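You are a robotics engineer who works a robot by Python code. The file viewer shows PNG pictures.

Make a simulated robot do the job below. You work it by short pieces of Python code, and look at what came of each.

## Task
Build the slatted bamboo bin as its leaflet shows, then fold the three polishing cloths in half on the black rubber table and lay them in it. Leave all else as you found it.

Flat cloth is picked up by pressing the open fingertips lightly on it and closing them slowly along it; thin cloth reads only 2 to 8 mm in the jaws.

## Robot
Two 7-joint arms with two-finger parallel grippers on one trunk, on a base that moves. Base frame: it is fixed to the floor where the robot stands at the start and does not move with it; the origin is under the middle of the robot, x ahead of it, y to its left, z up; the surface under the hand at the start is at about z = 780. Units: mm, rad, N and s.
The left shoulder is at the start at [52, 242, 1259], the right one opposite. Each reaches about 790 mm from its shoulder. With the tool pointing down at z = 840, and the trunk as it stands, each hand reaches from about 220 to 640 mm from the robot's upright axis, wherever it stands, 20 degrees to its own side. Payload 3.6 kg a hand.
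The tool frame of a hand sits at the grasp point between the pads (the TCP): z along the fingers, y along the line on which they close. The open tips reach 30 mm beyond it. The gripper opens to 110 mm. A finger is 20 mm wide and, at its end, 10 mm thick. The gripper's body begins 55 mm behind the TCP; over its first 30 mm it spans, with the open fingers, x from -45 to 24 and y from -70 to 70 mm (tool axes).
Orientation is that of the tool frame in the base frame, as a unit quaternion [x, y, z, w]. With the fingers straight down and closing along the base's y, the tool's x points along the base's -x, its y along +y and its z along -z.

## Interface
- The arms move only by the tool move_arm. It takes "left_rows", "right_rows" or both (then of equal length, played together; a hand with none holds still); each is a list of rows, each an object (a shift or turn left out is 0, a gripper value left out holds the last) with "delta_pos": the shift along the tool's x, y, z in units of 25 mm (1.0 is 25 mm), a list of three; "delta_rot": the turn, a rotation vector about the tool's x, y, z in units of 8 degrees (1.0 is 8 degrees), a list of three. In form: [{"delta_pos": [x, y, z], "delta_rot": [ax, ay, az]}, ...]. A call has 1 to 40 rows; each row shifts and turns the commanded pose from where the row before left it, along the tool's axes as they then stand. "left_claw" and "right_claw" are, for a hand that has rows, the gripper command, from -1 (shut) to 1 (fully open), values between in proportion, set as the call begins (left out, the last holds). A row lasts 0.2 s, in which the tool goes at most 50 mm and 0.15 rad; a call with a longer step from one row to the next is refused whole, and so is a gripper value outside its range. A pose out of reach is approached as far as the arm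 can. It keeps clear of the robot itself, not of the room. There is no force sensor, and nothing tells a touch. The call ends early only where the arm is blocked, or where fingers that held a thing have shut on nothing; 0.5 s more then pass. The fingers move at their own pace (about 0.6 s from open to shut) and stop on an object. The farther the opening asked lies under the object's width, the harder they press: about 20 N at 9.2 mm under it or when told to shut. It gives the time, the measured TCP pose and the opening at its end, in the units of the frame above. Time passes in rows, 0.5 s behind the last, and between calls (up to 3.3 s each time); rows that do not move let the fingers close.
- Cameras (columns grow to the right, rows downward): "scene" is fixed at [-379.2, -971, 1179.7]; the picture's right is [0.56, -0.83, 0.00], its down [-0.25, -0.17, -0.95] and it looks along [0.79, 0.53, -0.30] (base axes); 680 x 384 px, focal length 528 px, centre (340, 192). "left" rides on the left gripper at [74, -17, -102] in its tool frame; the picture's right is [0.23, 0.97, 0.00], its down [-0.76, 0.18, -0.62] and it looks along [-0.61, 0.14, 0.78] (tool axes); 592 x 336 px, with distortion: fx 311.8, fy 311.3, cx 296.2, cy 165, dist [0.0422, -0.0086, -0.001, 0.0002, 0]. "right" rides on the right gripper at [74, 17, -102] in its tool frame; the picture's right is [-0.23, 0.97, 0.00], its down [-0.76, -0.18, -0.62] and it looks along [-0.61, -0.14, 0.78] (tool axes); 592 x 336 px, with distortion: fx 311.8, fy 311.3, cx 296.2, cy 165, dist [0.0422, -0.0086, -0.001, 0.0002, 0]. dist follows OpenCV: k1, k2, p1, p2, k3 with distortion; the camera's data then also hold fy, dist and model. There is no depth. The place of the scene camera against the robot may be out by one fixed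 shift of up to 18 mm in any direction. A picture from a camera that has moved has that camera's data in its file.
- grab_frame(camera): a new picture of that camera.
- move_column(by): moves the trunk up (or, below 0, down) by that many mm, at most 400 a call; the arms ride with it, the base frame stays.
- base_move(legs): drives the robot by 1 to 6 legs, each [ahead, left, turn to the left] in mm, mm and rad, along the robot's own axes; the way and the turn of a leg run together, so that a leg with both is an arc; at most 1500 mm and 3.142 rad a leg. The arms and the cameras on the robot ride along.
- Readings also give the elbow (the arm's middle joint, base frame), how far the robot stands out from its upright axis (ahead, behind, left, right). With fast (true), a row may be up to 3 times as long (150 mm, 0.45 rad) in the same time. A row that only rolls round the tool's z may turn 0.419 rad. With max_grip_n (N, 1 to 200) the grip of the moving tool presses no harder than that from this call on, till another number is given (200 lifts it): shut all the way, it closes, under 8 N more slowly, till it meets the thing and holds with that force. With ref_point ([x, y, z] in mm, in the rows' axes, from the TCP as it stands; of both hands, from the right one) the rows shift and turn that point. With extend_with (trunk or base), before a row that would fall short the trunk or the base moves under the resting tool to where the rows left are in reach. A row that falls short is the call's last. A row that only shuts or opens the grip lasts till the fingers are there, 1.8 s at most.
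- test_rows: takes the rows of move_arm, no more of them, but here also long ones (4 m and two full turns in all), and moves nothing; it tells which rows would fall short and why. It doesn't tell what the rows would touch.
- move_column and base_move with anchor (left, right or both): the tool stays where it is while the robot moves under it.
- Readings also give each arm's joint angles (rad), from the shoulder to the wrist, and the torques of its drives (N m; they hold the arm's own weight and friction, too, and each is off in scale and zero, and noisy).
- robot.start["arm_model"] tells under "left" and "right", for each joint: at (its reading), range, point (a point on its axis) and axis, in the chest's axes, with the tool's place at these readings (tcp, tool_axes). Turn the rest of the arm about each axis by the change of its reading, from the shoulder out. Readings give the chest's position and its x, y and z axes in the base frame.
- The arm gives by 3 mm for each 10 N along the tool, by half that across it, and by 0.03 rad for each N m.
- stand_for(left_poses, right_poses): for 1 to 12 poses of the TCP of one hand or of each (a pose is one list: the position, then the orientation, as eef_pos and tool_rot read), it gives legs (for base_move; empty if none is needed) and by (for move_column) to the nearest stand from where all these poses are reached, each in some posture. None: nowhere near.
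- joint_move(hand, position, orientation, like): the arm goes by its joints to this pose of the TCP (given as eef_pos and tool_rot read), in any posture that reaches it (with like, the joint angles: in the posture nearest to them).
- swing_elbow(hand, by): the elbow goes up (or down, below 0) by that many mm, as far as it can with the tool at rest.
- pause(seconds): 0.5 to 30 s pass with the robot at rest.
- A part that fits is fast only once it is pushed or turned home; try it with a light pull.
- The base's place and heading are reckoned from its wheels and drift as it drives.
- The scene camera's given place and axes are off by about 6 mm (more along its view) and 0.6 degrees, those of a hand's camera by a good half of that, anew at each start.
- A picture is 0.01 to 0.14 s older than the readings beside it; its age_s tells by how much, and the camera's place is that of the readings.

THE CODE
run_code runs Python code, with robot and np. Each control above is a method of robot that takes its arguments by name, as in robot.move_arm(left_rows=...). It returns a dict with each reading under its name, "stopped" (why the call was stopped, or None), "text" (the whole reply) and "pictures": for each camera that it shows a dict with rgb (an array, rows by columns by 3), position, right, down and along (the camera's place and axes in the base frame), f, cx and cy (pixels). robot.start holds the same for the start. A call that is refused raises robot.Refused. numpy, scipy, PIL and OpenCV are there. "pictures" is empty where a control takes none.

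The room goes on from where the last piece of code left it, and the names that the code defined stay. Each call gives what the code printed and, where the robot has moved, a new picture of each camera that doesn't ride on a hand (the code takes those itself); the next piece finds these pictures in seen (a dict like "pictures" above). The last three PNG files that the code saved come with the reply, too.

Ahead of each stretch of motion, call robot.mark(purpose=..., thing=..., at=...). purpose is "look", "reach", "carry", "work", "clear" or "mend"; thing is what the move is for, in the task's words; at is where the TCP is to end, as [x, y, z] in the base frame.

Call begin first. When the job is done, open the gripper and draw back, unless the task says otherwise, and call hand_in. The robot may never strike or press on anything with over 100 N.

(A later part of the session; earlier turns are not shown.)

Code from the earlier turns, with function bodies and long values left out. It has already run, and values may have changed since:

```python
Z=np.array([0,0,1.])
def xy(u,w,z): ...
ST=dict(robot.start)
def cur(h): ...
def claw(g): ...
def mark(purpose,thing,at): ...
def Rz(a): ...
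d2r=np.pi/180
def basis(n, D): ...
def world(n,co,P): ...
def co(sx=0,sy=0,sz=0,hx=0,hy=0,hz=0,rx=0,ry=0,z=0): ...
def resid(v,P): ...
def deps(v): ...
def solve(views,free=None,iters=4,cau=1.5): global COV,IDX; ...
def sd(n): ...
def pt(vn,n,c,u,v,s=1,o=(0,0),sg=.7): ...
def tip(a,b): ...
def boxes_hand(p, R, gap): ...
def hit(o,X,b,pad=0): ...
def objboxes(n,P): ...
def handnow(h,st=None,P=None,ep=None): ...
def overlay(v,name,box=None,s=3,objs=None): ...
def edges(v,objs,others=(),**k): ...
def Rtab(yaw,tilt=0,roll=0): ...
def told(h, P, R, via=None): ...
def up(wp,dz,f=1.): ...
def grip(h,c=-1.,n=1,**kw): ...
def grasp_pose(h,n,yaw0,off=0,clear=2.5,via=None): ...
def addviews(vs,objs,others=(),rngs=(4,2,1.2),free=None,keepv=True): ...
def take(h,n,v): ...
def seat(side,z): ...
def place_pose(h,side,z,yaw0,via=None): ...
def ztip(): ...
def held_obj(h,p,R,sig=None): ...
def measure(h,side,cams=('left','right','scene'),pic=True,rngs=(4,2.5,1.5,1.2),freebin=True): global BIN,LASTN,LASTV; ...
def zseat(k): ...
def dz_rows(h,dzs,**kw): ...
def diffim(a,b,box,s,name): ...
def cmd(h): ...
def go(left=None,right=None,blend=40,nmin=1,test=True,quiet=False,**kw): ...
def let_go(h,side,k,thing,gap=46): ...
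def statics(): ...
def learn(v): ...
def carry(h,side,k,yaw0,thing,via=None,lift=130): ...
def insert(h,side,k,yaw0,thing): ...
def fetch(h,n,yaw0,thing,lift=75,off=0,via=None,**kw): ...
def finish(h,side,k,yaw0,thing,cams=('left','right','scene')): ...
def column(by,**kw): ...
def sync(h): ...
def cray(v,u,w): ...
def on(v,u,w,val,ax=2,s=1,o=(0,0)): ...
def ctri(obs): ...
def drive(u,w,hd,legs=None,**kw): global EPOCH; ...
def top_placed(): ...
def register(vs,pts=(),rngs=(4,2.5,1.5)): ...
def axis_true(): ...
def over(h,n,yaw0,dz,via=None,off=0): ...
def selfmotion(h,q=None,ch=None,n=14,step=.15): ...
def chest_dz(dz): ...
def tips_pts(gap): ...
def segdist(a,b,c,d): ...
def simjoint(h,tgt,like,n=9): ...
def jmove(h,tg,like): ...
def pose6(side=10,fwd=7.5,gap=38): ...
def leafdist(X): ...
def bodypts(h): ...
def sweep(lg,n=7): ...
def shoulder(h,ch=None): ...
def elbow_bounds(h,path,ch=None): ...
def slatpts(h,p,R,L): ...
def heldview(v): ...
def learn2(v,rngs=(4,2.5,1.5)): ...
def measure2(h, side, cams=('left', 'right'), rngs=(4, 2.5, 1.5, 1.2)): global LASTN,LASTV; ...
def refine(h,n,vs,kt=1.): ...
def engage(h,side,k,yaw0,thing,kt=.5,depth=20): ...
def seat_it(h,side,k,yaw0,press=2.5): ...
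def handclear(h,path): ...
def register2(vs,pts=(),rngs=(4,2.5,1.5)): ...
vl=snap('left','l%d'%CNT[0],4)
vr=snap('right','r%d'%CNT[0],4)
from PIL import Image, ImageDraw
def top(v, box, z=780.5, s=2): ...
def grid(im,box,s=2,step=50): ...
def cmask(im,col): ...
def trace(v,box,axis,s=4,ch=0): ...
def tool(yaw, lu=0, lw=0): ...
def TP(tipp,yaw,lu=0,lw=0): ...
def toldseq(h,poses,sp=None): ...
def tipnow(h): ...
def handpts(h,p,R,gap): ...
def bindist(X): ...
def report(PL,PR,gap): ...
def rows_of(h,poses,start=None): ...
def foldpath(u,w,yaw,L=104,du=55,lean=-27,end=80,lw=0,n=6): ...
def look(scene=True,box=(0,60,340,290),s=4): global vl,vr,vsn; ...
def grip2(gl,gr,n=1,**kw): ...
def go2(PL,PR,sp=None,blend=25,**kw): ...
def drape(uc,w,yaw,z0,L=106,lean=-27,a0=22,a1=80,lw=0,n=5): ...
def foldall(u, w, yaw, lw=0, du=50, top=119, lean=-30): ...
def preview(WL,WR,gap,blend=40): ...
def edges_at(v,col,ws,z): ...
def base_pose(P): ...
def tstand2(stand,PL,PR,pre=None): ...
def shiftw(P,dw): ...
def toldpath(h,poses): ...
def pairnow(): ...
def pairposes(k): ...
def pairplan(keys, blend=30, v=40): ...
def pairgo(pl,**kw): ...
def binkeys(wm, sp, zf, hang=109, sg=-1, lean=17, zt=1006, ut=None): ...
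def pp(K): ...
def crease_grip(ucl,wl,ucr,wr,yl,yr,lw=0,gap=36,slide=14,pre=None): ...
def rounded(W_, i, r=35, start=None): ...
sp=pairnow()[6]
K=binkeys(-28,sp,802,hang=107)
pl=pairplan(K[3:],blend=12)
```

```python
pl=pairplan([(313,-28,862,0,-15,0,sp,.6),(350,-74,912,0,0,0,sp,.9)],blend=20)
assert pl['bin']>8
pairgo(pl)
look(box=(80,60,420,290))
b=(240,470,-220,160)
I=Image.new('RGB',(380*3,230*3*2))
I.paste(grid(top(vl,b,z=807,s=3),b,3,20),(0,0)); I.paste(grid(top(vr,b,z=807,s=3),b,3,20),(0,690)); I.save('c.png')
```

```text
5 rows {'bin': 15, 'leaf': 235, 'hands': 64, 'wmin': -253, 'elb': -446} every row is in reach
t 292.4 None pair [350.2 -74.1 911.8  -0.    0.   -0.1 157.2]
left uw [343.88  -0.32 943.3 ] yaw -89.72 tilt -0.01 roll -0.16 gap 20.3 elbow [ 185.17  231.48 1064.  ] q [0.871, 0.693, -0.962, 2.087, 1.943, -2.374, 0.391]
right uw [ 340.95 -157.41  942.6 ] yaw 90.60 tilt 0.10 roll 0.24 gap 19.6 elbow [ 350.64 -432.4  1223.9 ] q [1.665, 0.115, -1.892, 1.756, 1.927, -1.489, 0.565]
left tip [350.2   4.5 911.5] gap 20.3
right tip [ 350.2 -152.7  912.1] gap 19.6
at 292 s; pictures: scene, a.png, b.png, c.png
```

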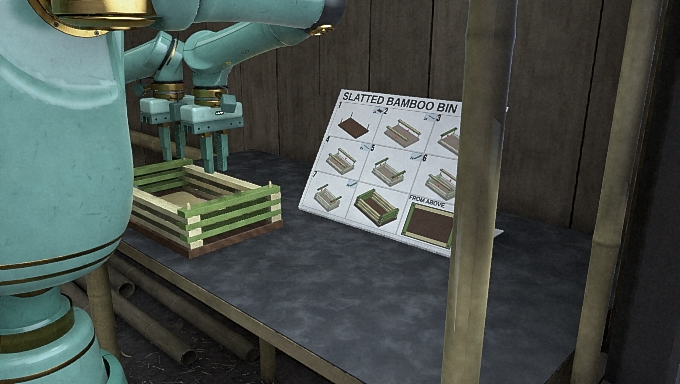

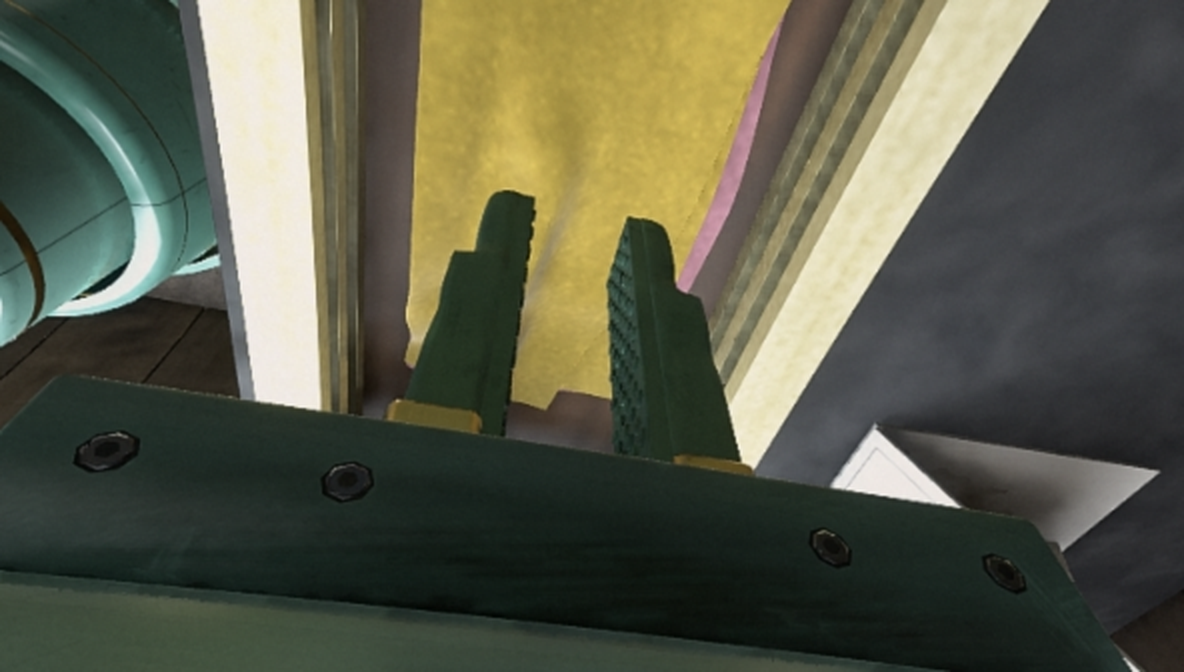

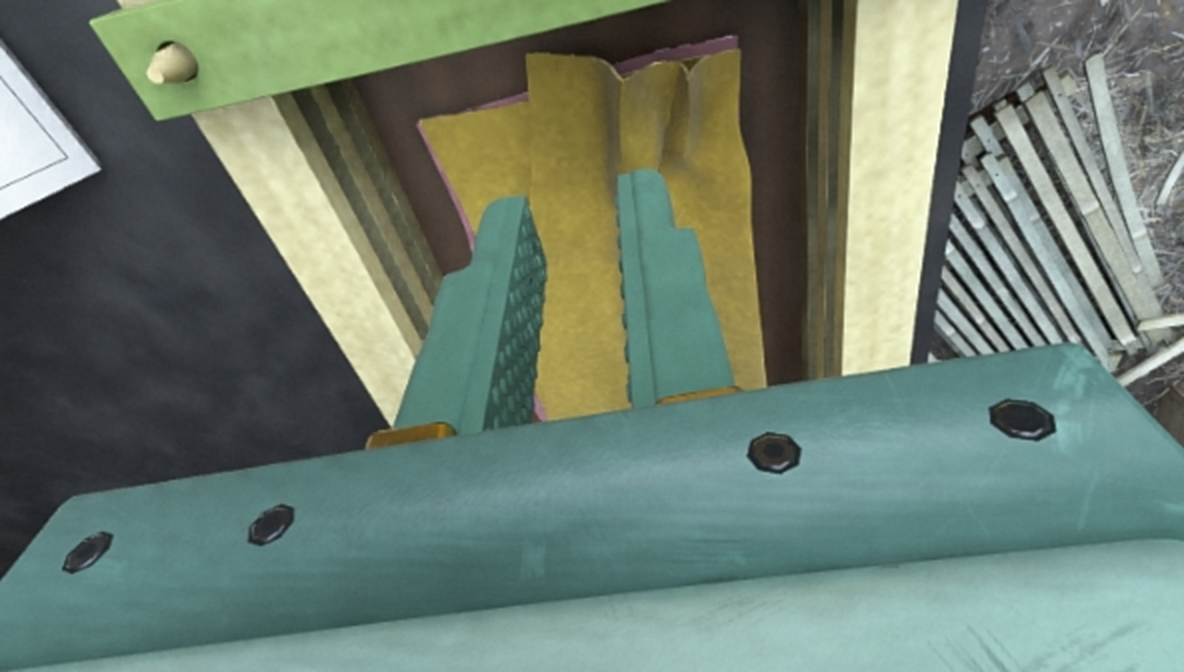

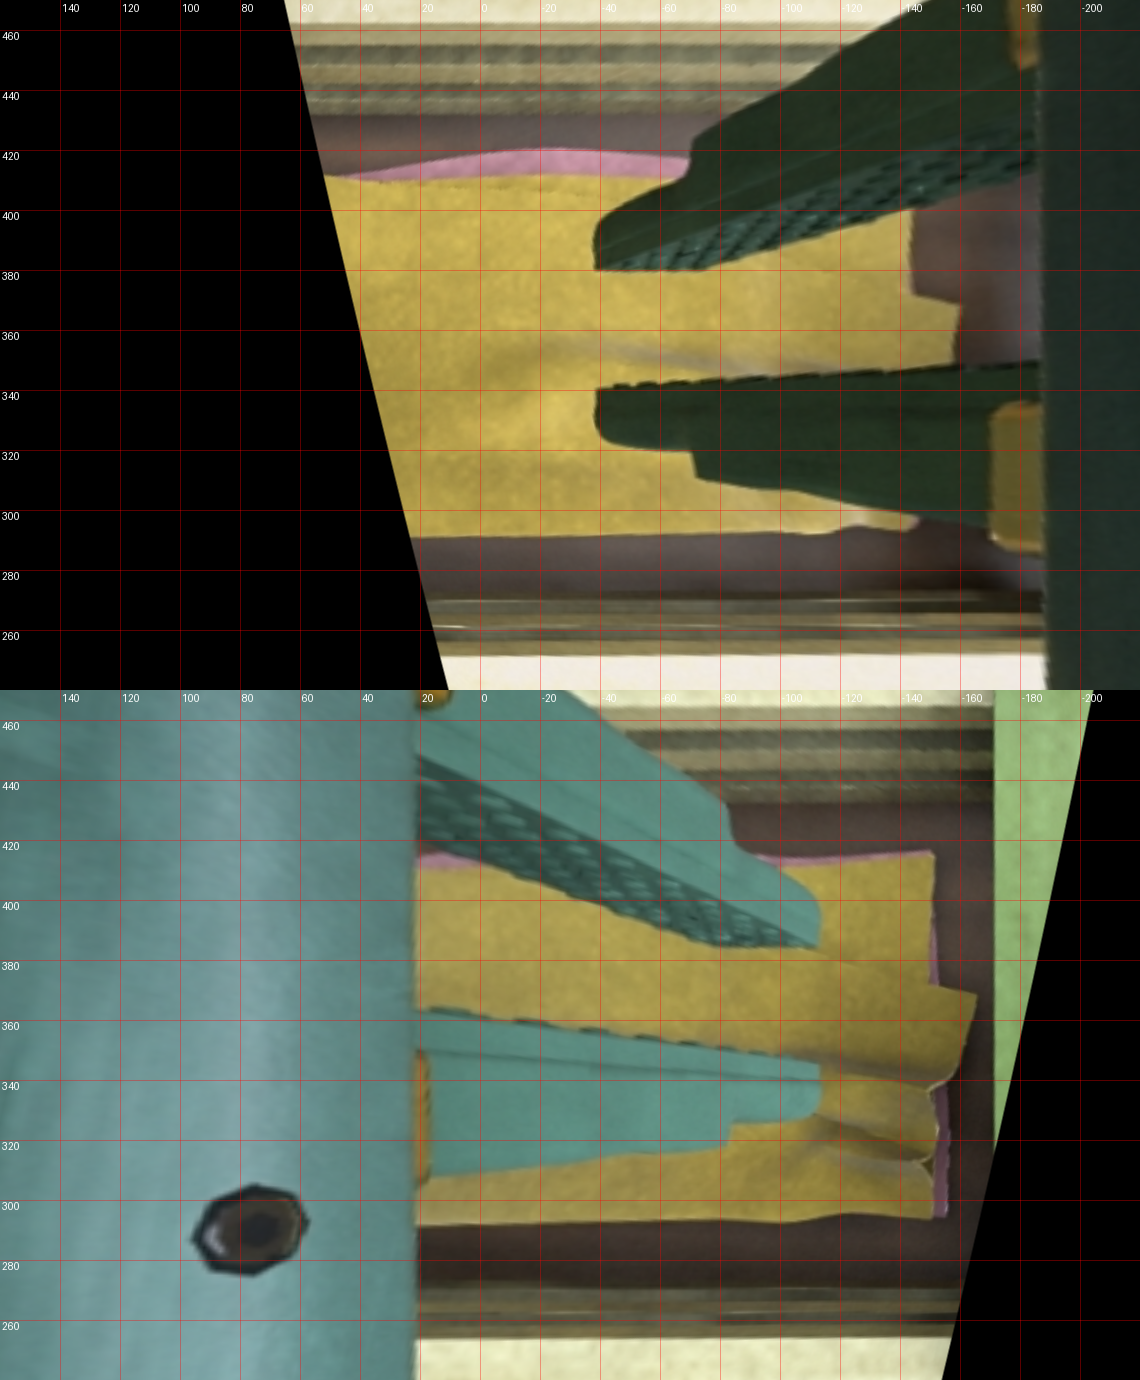

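```python
piv=np.array([295,95.]); s0=np.array([363,-138.])
def arcpt(a,z): 
    p=piv+Rz(a*d2r)[:2,:2]@(s0-piv); return TP((*p,z),86+a)
zc=802.3
P=[TP((*s0,zc+16),86),arcpt(0,zc),arcpt(2.2,zc),arcpt(4.5,zc)]
report([handnow('left')]*5,P+[arcpt(10.5,zc)],2)
T=toldseq('right',P,[.8,.2,.15,.15])
mark('mend','yellow polishing cloth',T[-1][0])
go(right=T,blend=2,right_claw=-1)
look(False)
b=(270,450,-190,30)
grid(top(vr,b,z=804,s=5),b,5,20).save('c.png')
```

```text
[350.   5. 912.] [ 363. -138.  818.] bin 87 35 leaf 188 hands 56 low 817 wmin -237
[350.   5. 912.] [ 363. -138.  802.] bin 87 26 leaf 180 hands 55 low 801 wmin -237
[350.   5. 912.] [ 372. -135.  802.] bin 87 30 leaf 172 hands 54 low 801 wmin -235
[350.   5. 912.] [ 381. -132.  802.] bin 87 30 leaf 164 hands 52 low 801 wmin -232
[350.   5. 912.] [ 404. -122.  802.] bin 87 14 leaf 142 hands 44 low 801 wmin -224
rows 10 t 295.0
right uw [ 372.19 -135.74  833.5 ] yaw 91.01 tilt -0.24 roll 0.10 gap 0.0 elbow [ 332.66 -395.81 1143.1 ] q [1.405, -0.005, -1.941, 1.37, 1.749, -1.382, 0.337]
   err [ 0.61 -0.04  0.05] [-0.1, -0.0, 0.04] tq [21.3, -2.28, 4.64, -0.15, 0.09, -0.05, -0.09]
left tip [350.4   4.8 912. ] gap 20.3
right tip [ 381.7 -132.   802.4] gap 0.0
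at 295 s; pictures: scene, a.png, b.png, c.png
```

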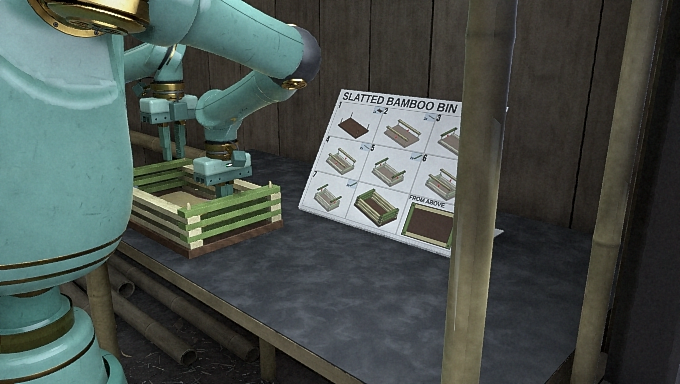

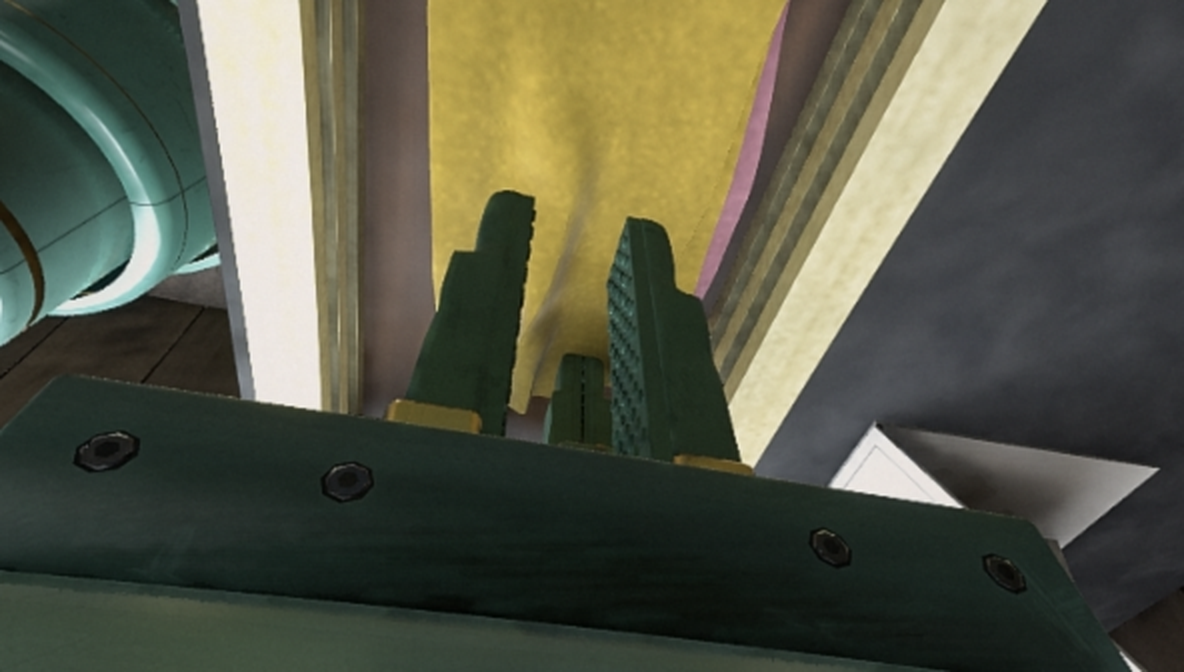

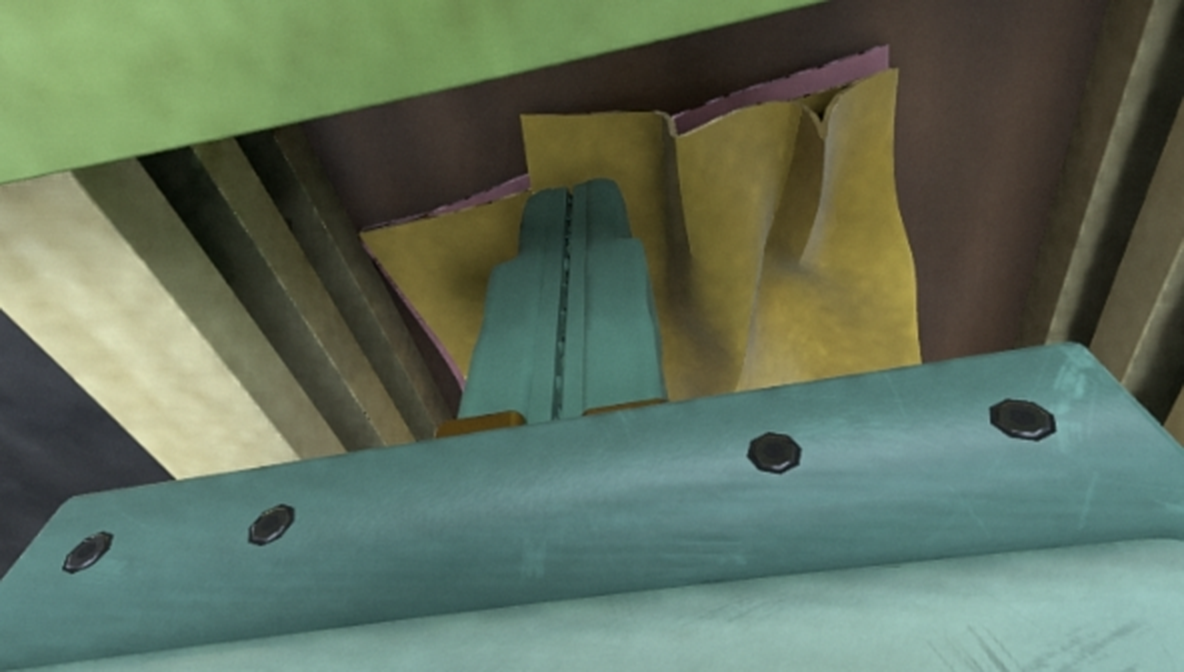

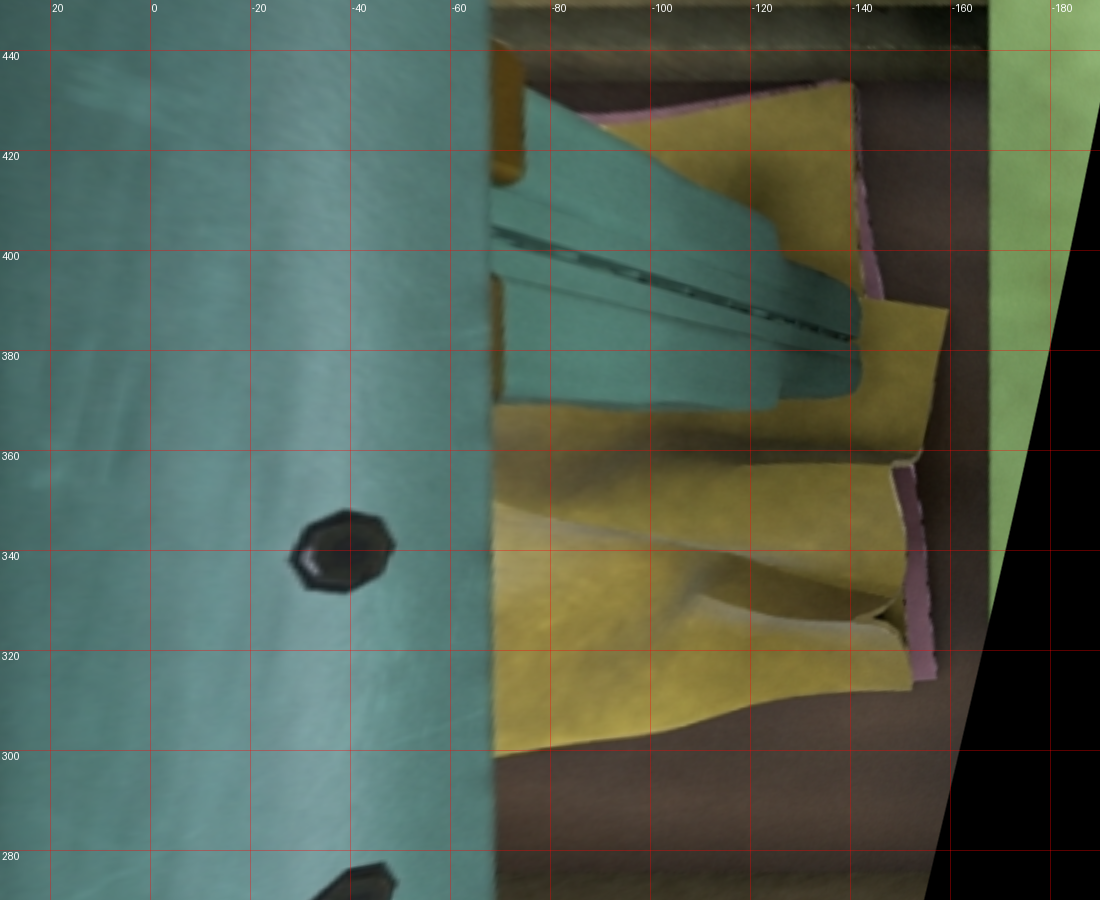

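```python
P=[arcpt(2.2,zc),arcpt(0,zc),TP((*s0,zc+13),87)]
T=toldseq('right',P,[.15,.15,.4])
mark('mend','yellow polishing cloth',T[-1][0])
go(right=T,blend=2)
look(False)
b=(270,450,-190,-70)
grid(top(vr,b,z=803,s=7),b,7,10).save('c.png')
```

```text
rows 5 t 296.4
right uw [ 354.29 -142.18  845.8 ] yaw 87.43 tilt -0.14 roll 0.18 gap 0.0 elbow [ 337.31 -406.4  1154.2 ] q [1.442, 0.026, -1.955, 1.492, 1.742, -1.389, 0.489]
   err [ 0.72 -0.2  -0.52] [-0.01, -0.08, -0.03] tq [20.39, -1.67, 5.0, 0.02, 0.15, 0.12, -0.09]
left tip [350.5   4.9 912. ] gap 20.3
right tip [ 363.7 -138.1  814.8] gap 0.0
at 296 s; pictures: scene, a.png, b.png, c.png
```

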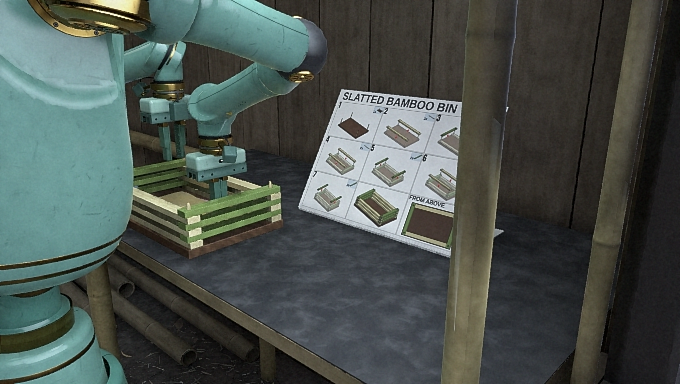

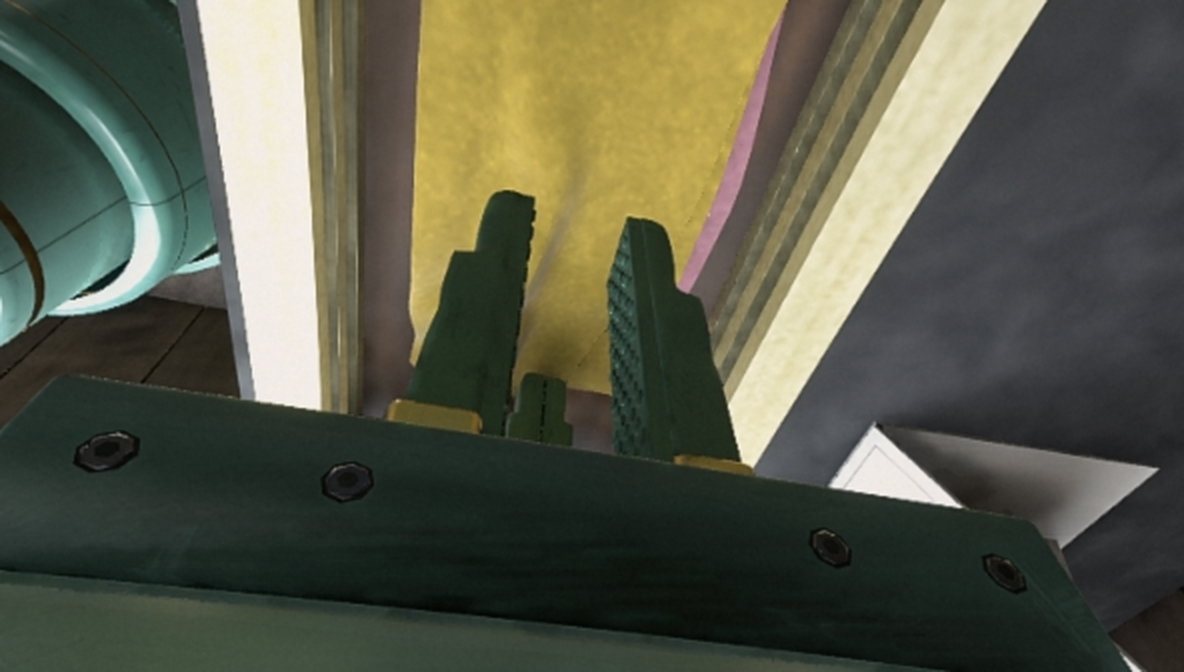

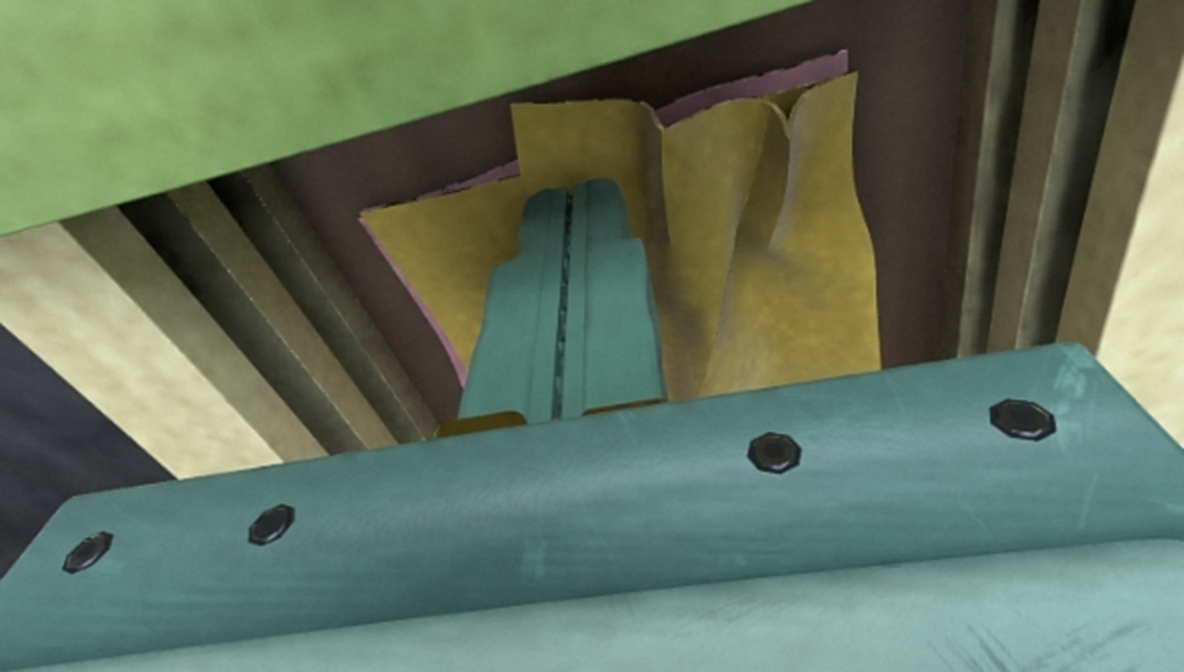

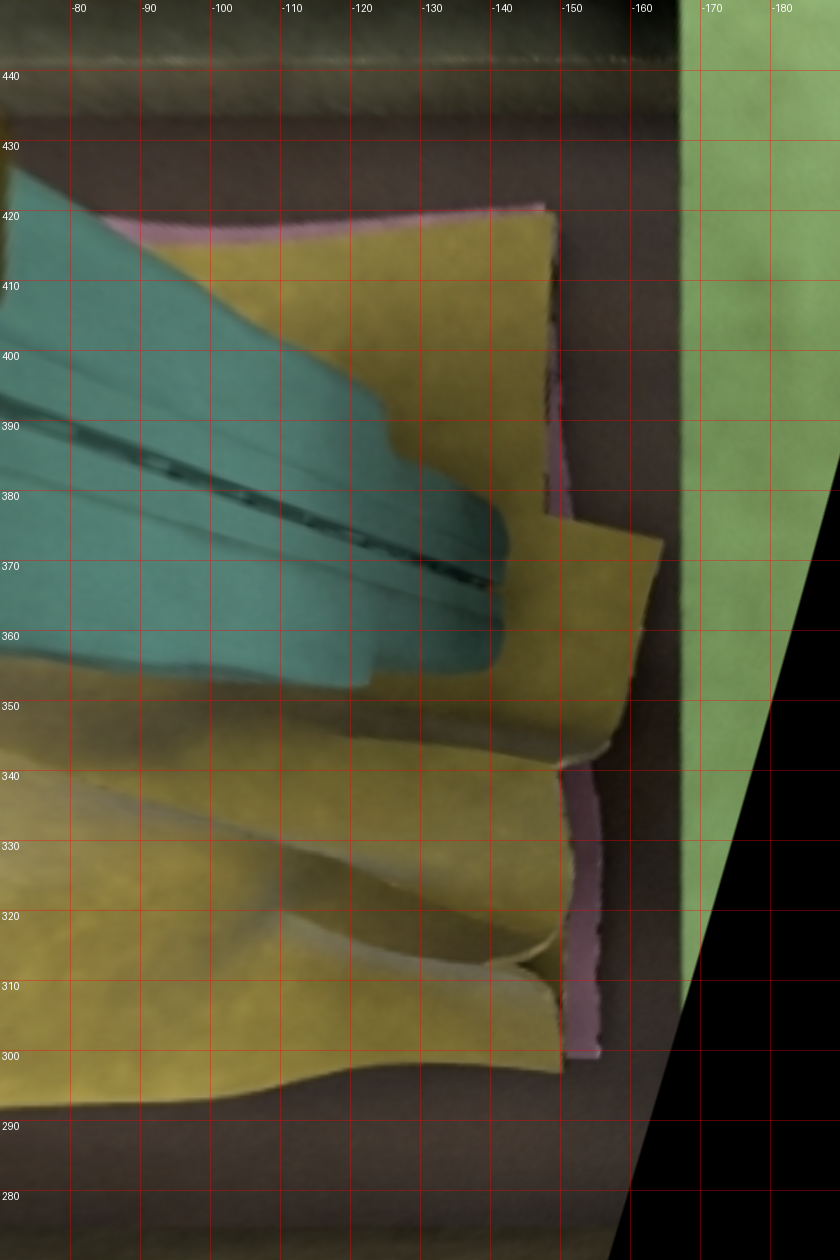

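```python
zb=796.5+1.3+.7-1.0
P=[TP((368,-164,zb+16),90,0,4),TP((368,-164,zb),90,0,4),TP((388,-163,zb),92,0,4)]
report([handnow('left')]*4,P+[TP((413,-161,zb),94,0,4)],0)
T=toldseq('right',P,[.5,.2,.15])
mark('mend','yellow polishing cloth',T[-1][0])
go(right=T,blend=2)
look(False)
b=(270,450,-190,-70)
grid(top(vr,b,z=803,s=7),b,7,10).save('c.png')
```

```text
[350.   5. 912.] [ 368. -164.  814.] bin 88 11 leaf 181 hands 68 low 812 wmin -255
[350.   5. 912.] [ 368. -164.  798.] bin 88 11 leaf 173 hands 68 low 796 wmin -255
[350.   5. 912.] [ 388. -163.  798.] bin 88 11 leaf 155 hands 67 low 796 wmin -255
[350.   5. 912.] [ 413. -161.  798.] bin 88 6 leaf 134 hands 67 low 796 wmin -254
rows 7 t 298.1
right uw [ 379.18 -163.88  831.  ] yaw 92.31 tilt -4.14 roll 0.01 gap 0.0 elbow [ 336.54 -406.62 1150.  ] q [1.433, 0.026, -1.983, 1.389, 1.784, -1.415, 0.312]
   err [0.45 0.76 2.43] [-0.0, -0.07, -0.16] tq [18.8, -0.92, 3.16, -1.02, -0.3, -0.14, -0.03]
left tip [349.8   5.  911.9] gap 20.3
right tip [ 388.4 -162.1  800. ] gap 0.0
at 298 s; pictures: scene, a.png, b.png, c.png
```

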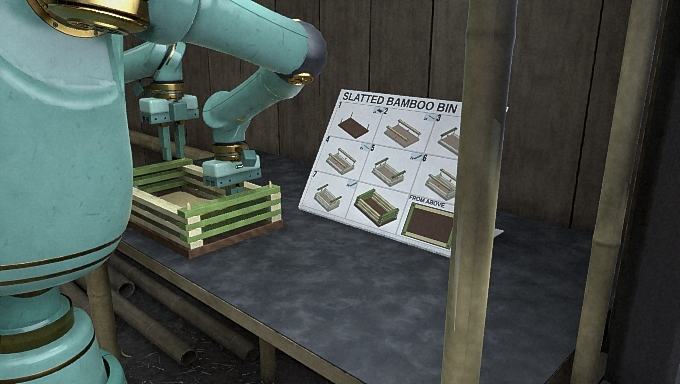

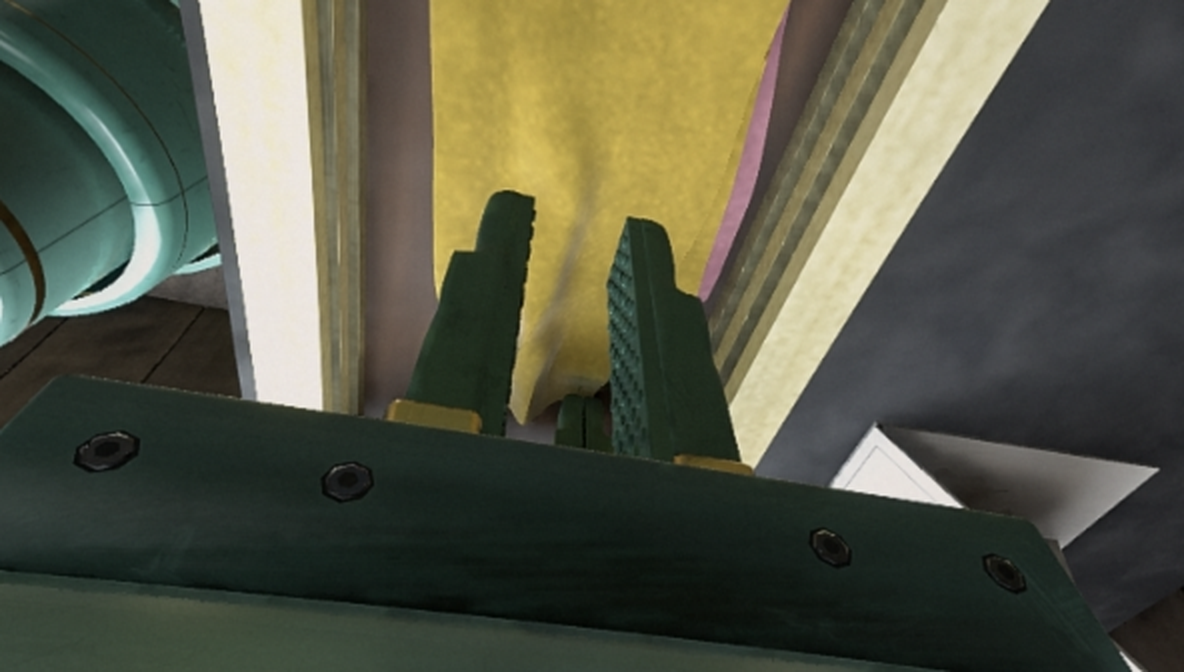

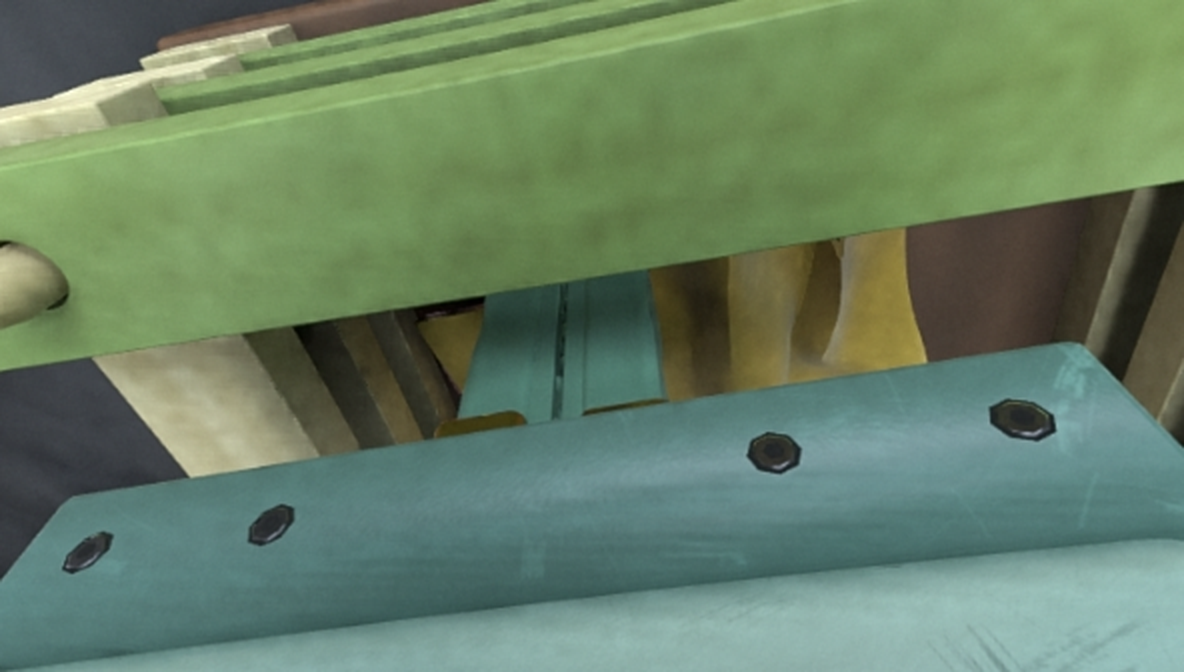

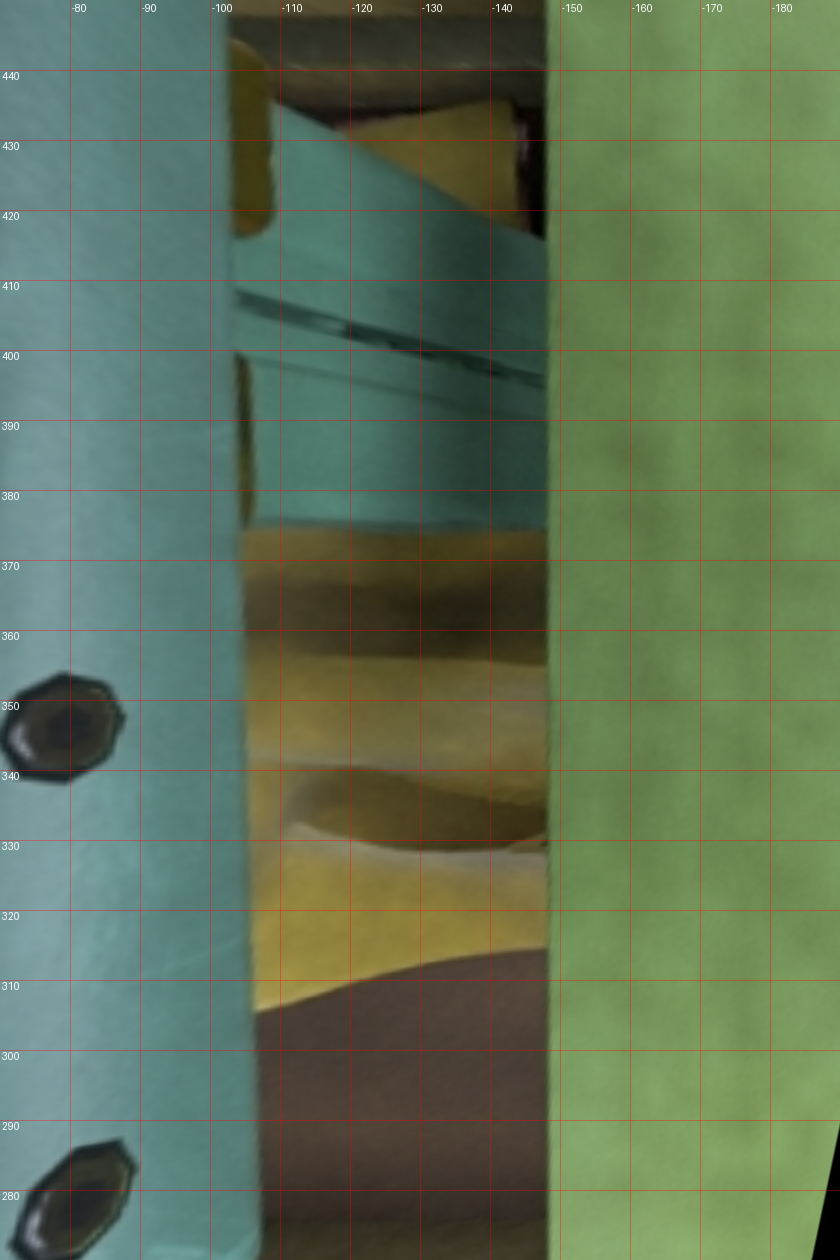

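```python
TR=toldseq('right',[TP((386,-160,zb+30),92,0,3),TP((352,-100,845),92)],[.5,.7]); TL=toldseq('left',[TP((350,64,912),-90)])
mark('mend','yellow polishing cloth',TR[-1][0])
# lift clear of the wall first, then open on the way across
go(right=TR[:1],blend=2)
o=preview(TL,TR[1:],50,10); assert o['hands']>35 and o['bin']>8
go(left=TL,right=TR[1:],blend=10,right_claw=claw(50))
look(False)
b=(260,450,-190,130)
I=Image.new('RGB',(320*4,190*4*2))
I.paste(grid(top(vl,b,z=805,s=4),b,4,20),(0,0)); I.paste(grid(top(vr,b,z=805,s=4),b,4,20),(0,760)); I.save('c.png')
```

```text
rows 2 t 299.0
right uw [ 377.28 -161.56  857.9 ] yaw 92.30 tilt -3.41 roll 0.04 gap 0.0 elbow [ 341.42 -411.71 1167.9 ] q [1.491, 0.047, -1.962, 1.464, 1.824, -1.443, 0.354]
   err [ 0.54  0.81 -0.52] [-0.24, -0.05, -0.15] tq [22.38, -1.57, 4.88, -0.13, 0.13, -0.1, 0.01]
5 {'bin': 9, 'leaf': 152, 'hands': 69, 'wmin': -254, 'elb': -431} every row is in reach
rows 4 t 300.2
left uw [343.67  59.11 943.5 ] yaw -89.72 tilt -0.01 roll -0.16 gap 20.3 elbow [ 148.79  264.09 1069.  ] q [0.764, 0.829, -0.806, 2.098, 1.934, -2.335, 0.204]
right uw [ 342.78 -103.02  875.6 ] yaw 92.39 tilt -0.48 roll 0.19 gap 50.0 elbow [ 335.65 -371.11 1171.2 ] q [1.499, -0.084, -1.932, 1.452, 1.84, -1.445, 0.461]
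   err [ 0.42 -0.09 -0.38] [-0.16, 0.21, 0.11] tq [11.08, 2.79, 5.84, 2.24, -0.21, 0.02, -0.19]
   err [ 0.4   1.13 -0.38] [-0.32, -0.05, -0.07] tq [19.97, -1.08, 5.09, -0.07, 0.04, 0.13, -0.09]
left tip [350.3  63.8 911.7] gap 20.3
right tip [352.4 -99.  844.6] gap 50.0
at 300 s; pictures: scene, a.png, b.png, c.png
```

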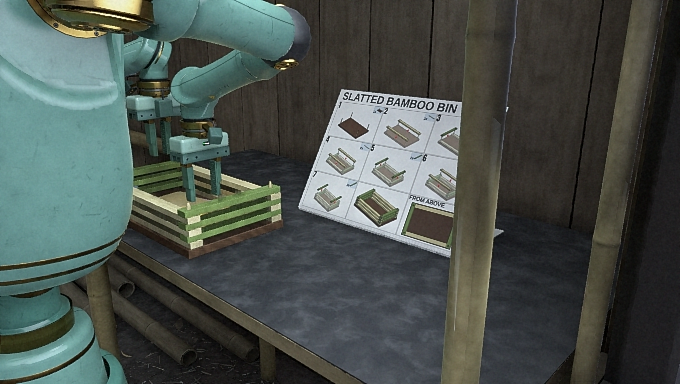

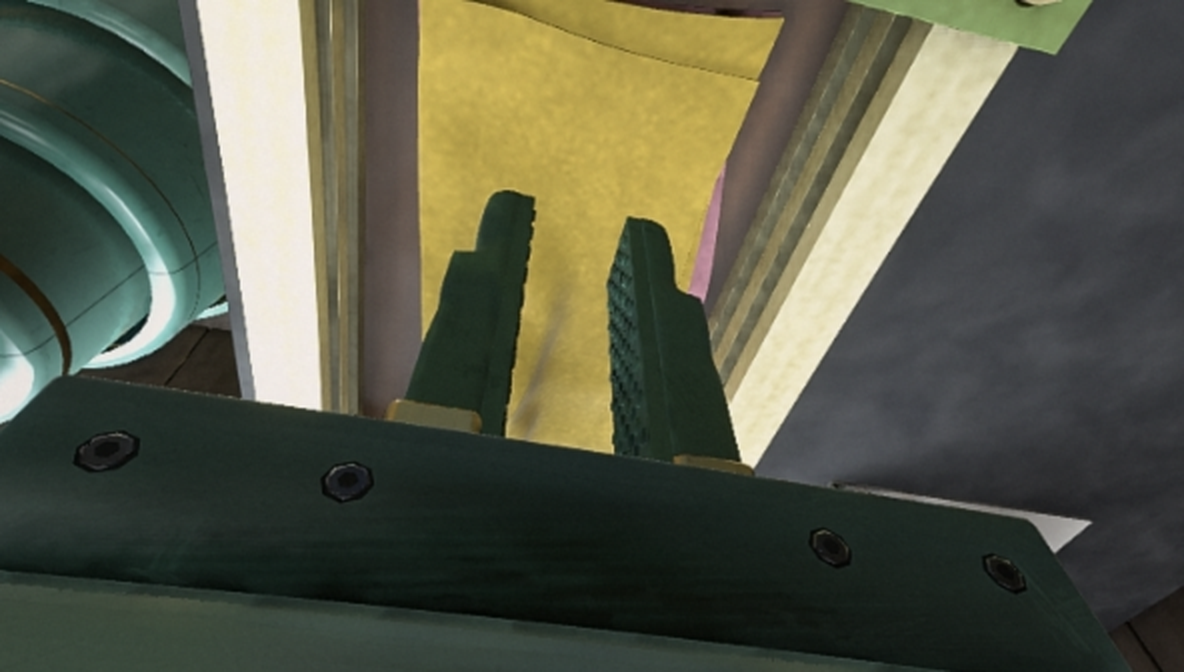

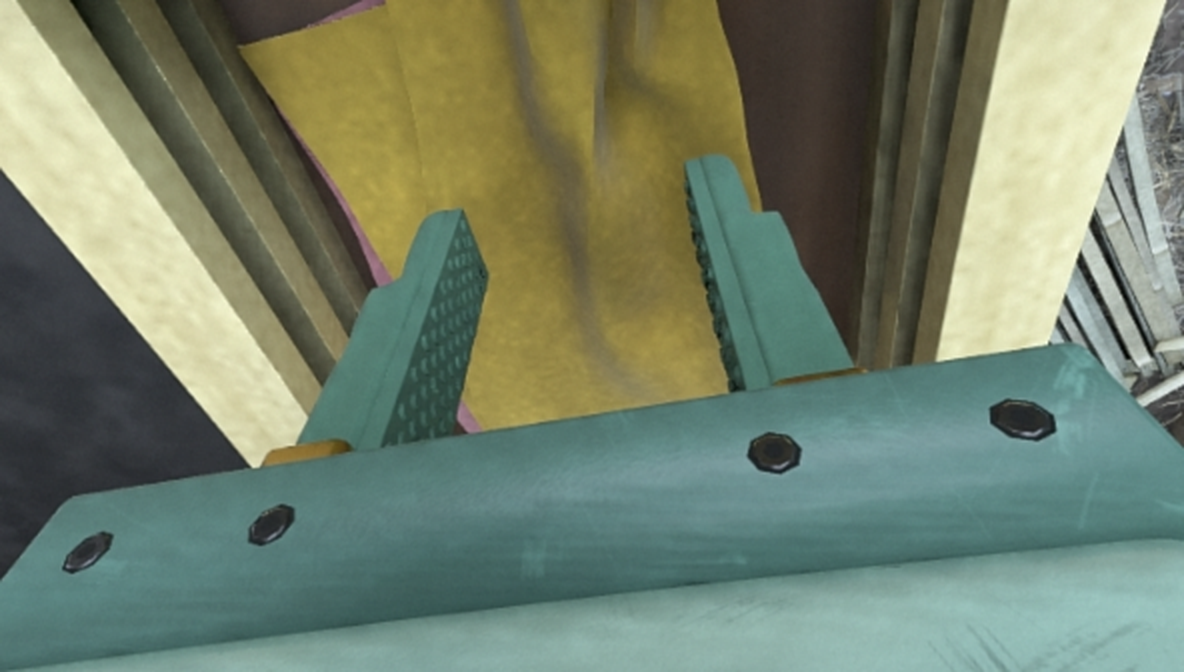

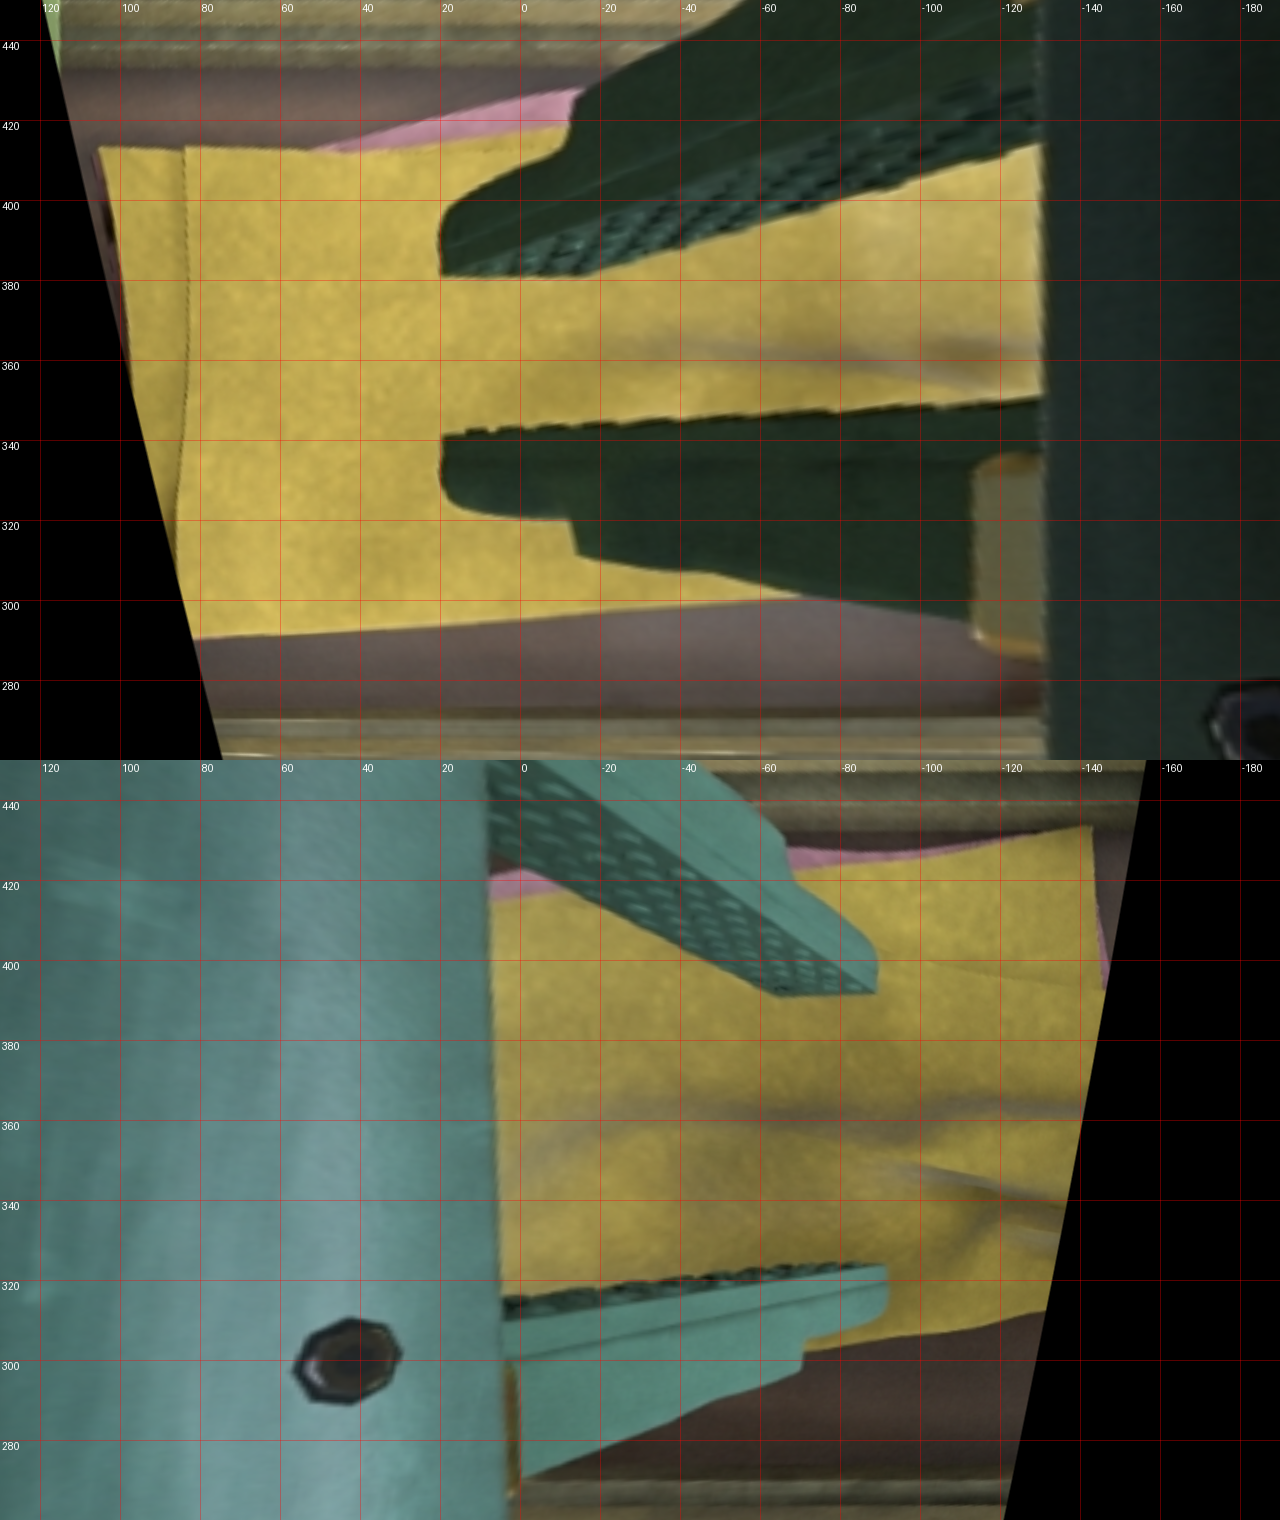

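```python
P=[TP((351.5,-102,815),92,-1),TP((351.5,-102,801.2),92,-1)]
T=toldseq('right',P,[.6,.15])
mark('mend','yellow polishing cloth',T[-1][0])
go(right=T,blend=2,right_claw=claw(56))
look(False)
p,R=handnow('right'); print([ (p+R@[0,s*(ST['right_finger_gap']/2+5),30]).round(1) for s in(1,-1)])
b=(270,450,-190,-10)
grid(top(vr,b,z=803,s=6),b,6,10).save('c.png')
```

```text
rows 4 t 301.2
right uw [ 342.21 -105.75  831.9 ] yaw 92.39 tilt -0.27 roll 0.99 gap 56.3 elbow [ 327.   -368.36 1142.  ] q [1.405, -0.096, -1.97, 1.379, 1.728, -1.382, 0.424]
   err [ 0.87  0.2  -0.52] [-0.08, 0.13, -0.08] tq [20.58, -2.01, 4.66, 0.41, 0.02, 0.08, -0.01]
left tip [350.   63.5 912.2] gap 20.3
right tip [ 352.3 -101.8  800.7] gap 56.3
[array([ 319.2, -102.9,  800.2]), array([ 385.4, -100.7,  801.2])]
at 301 s; pictures: scene, a.png, b.png, c.png
```

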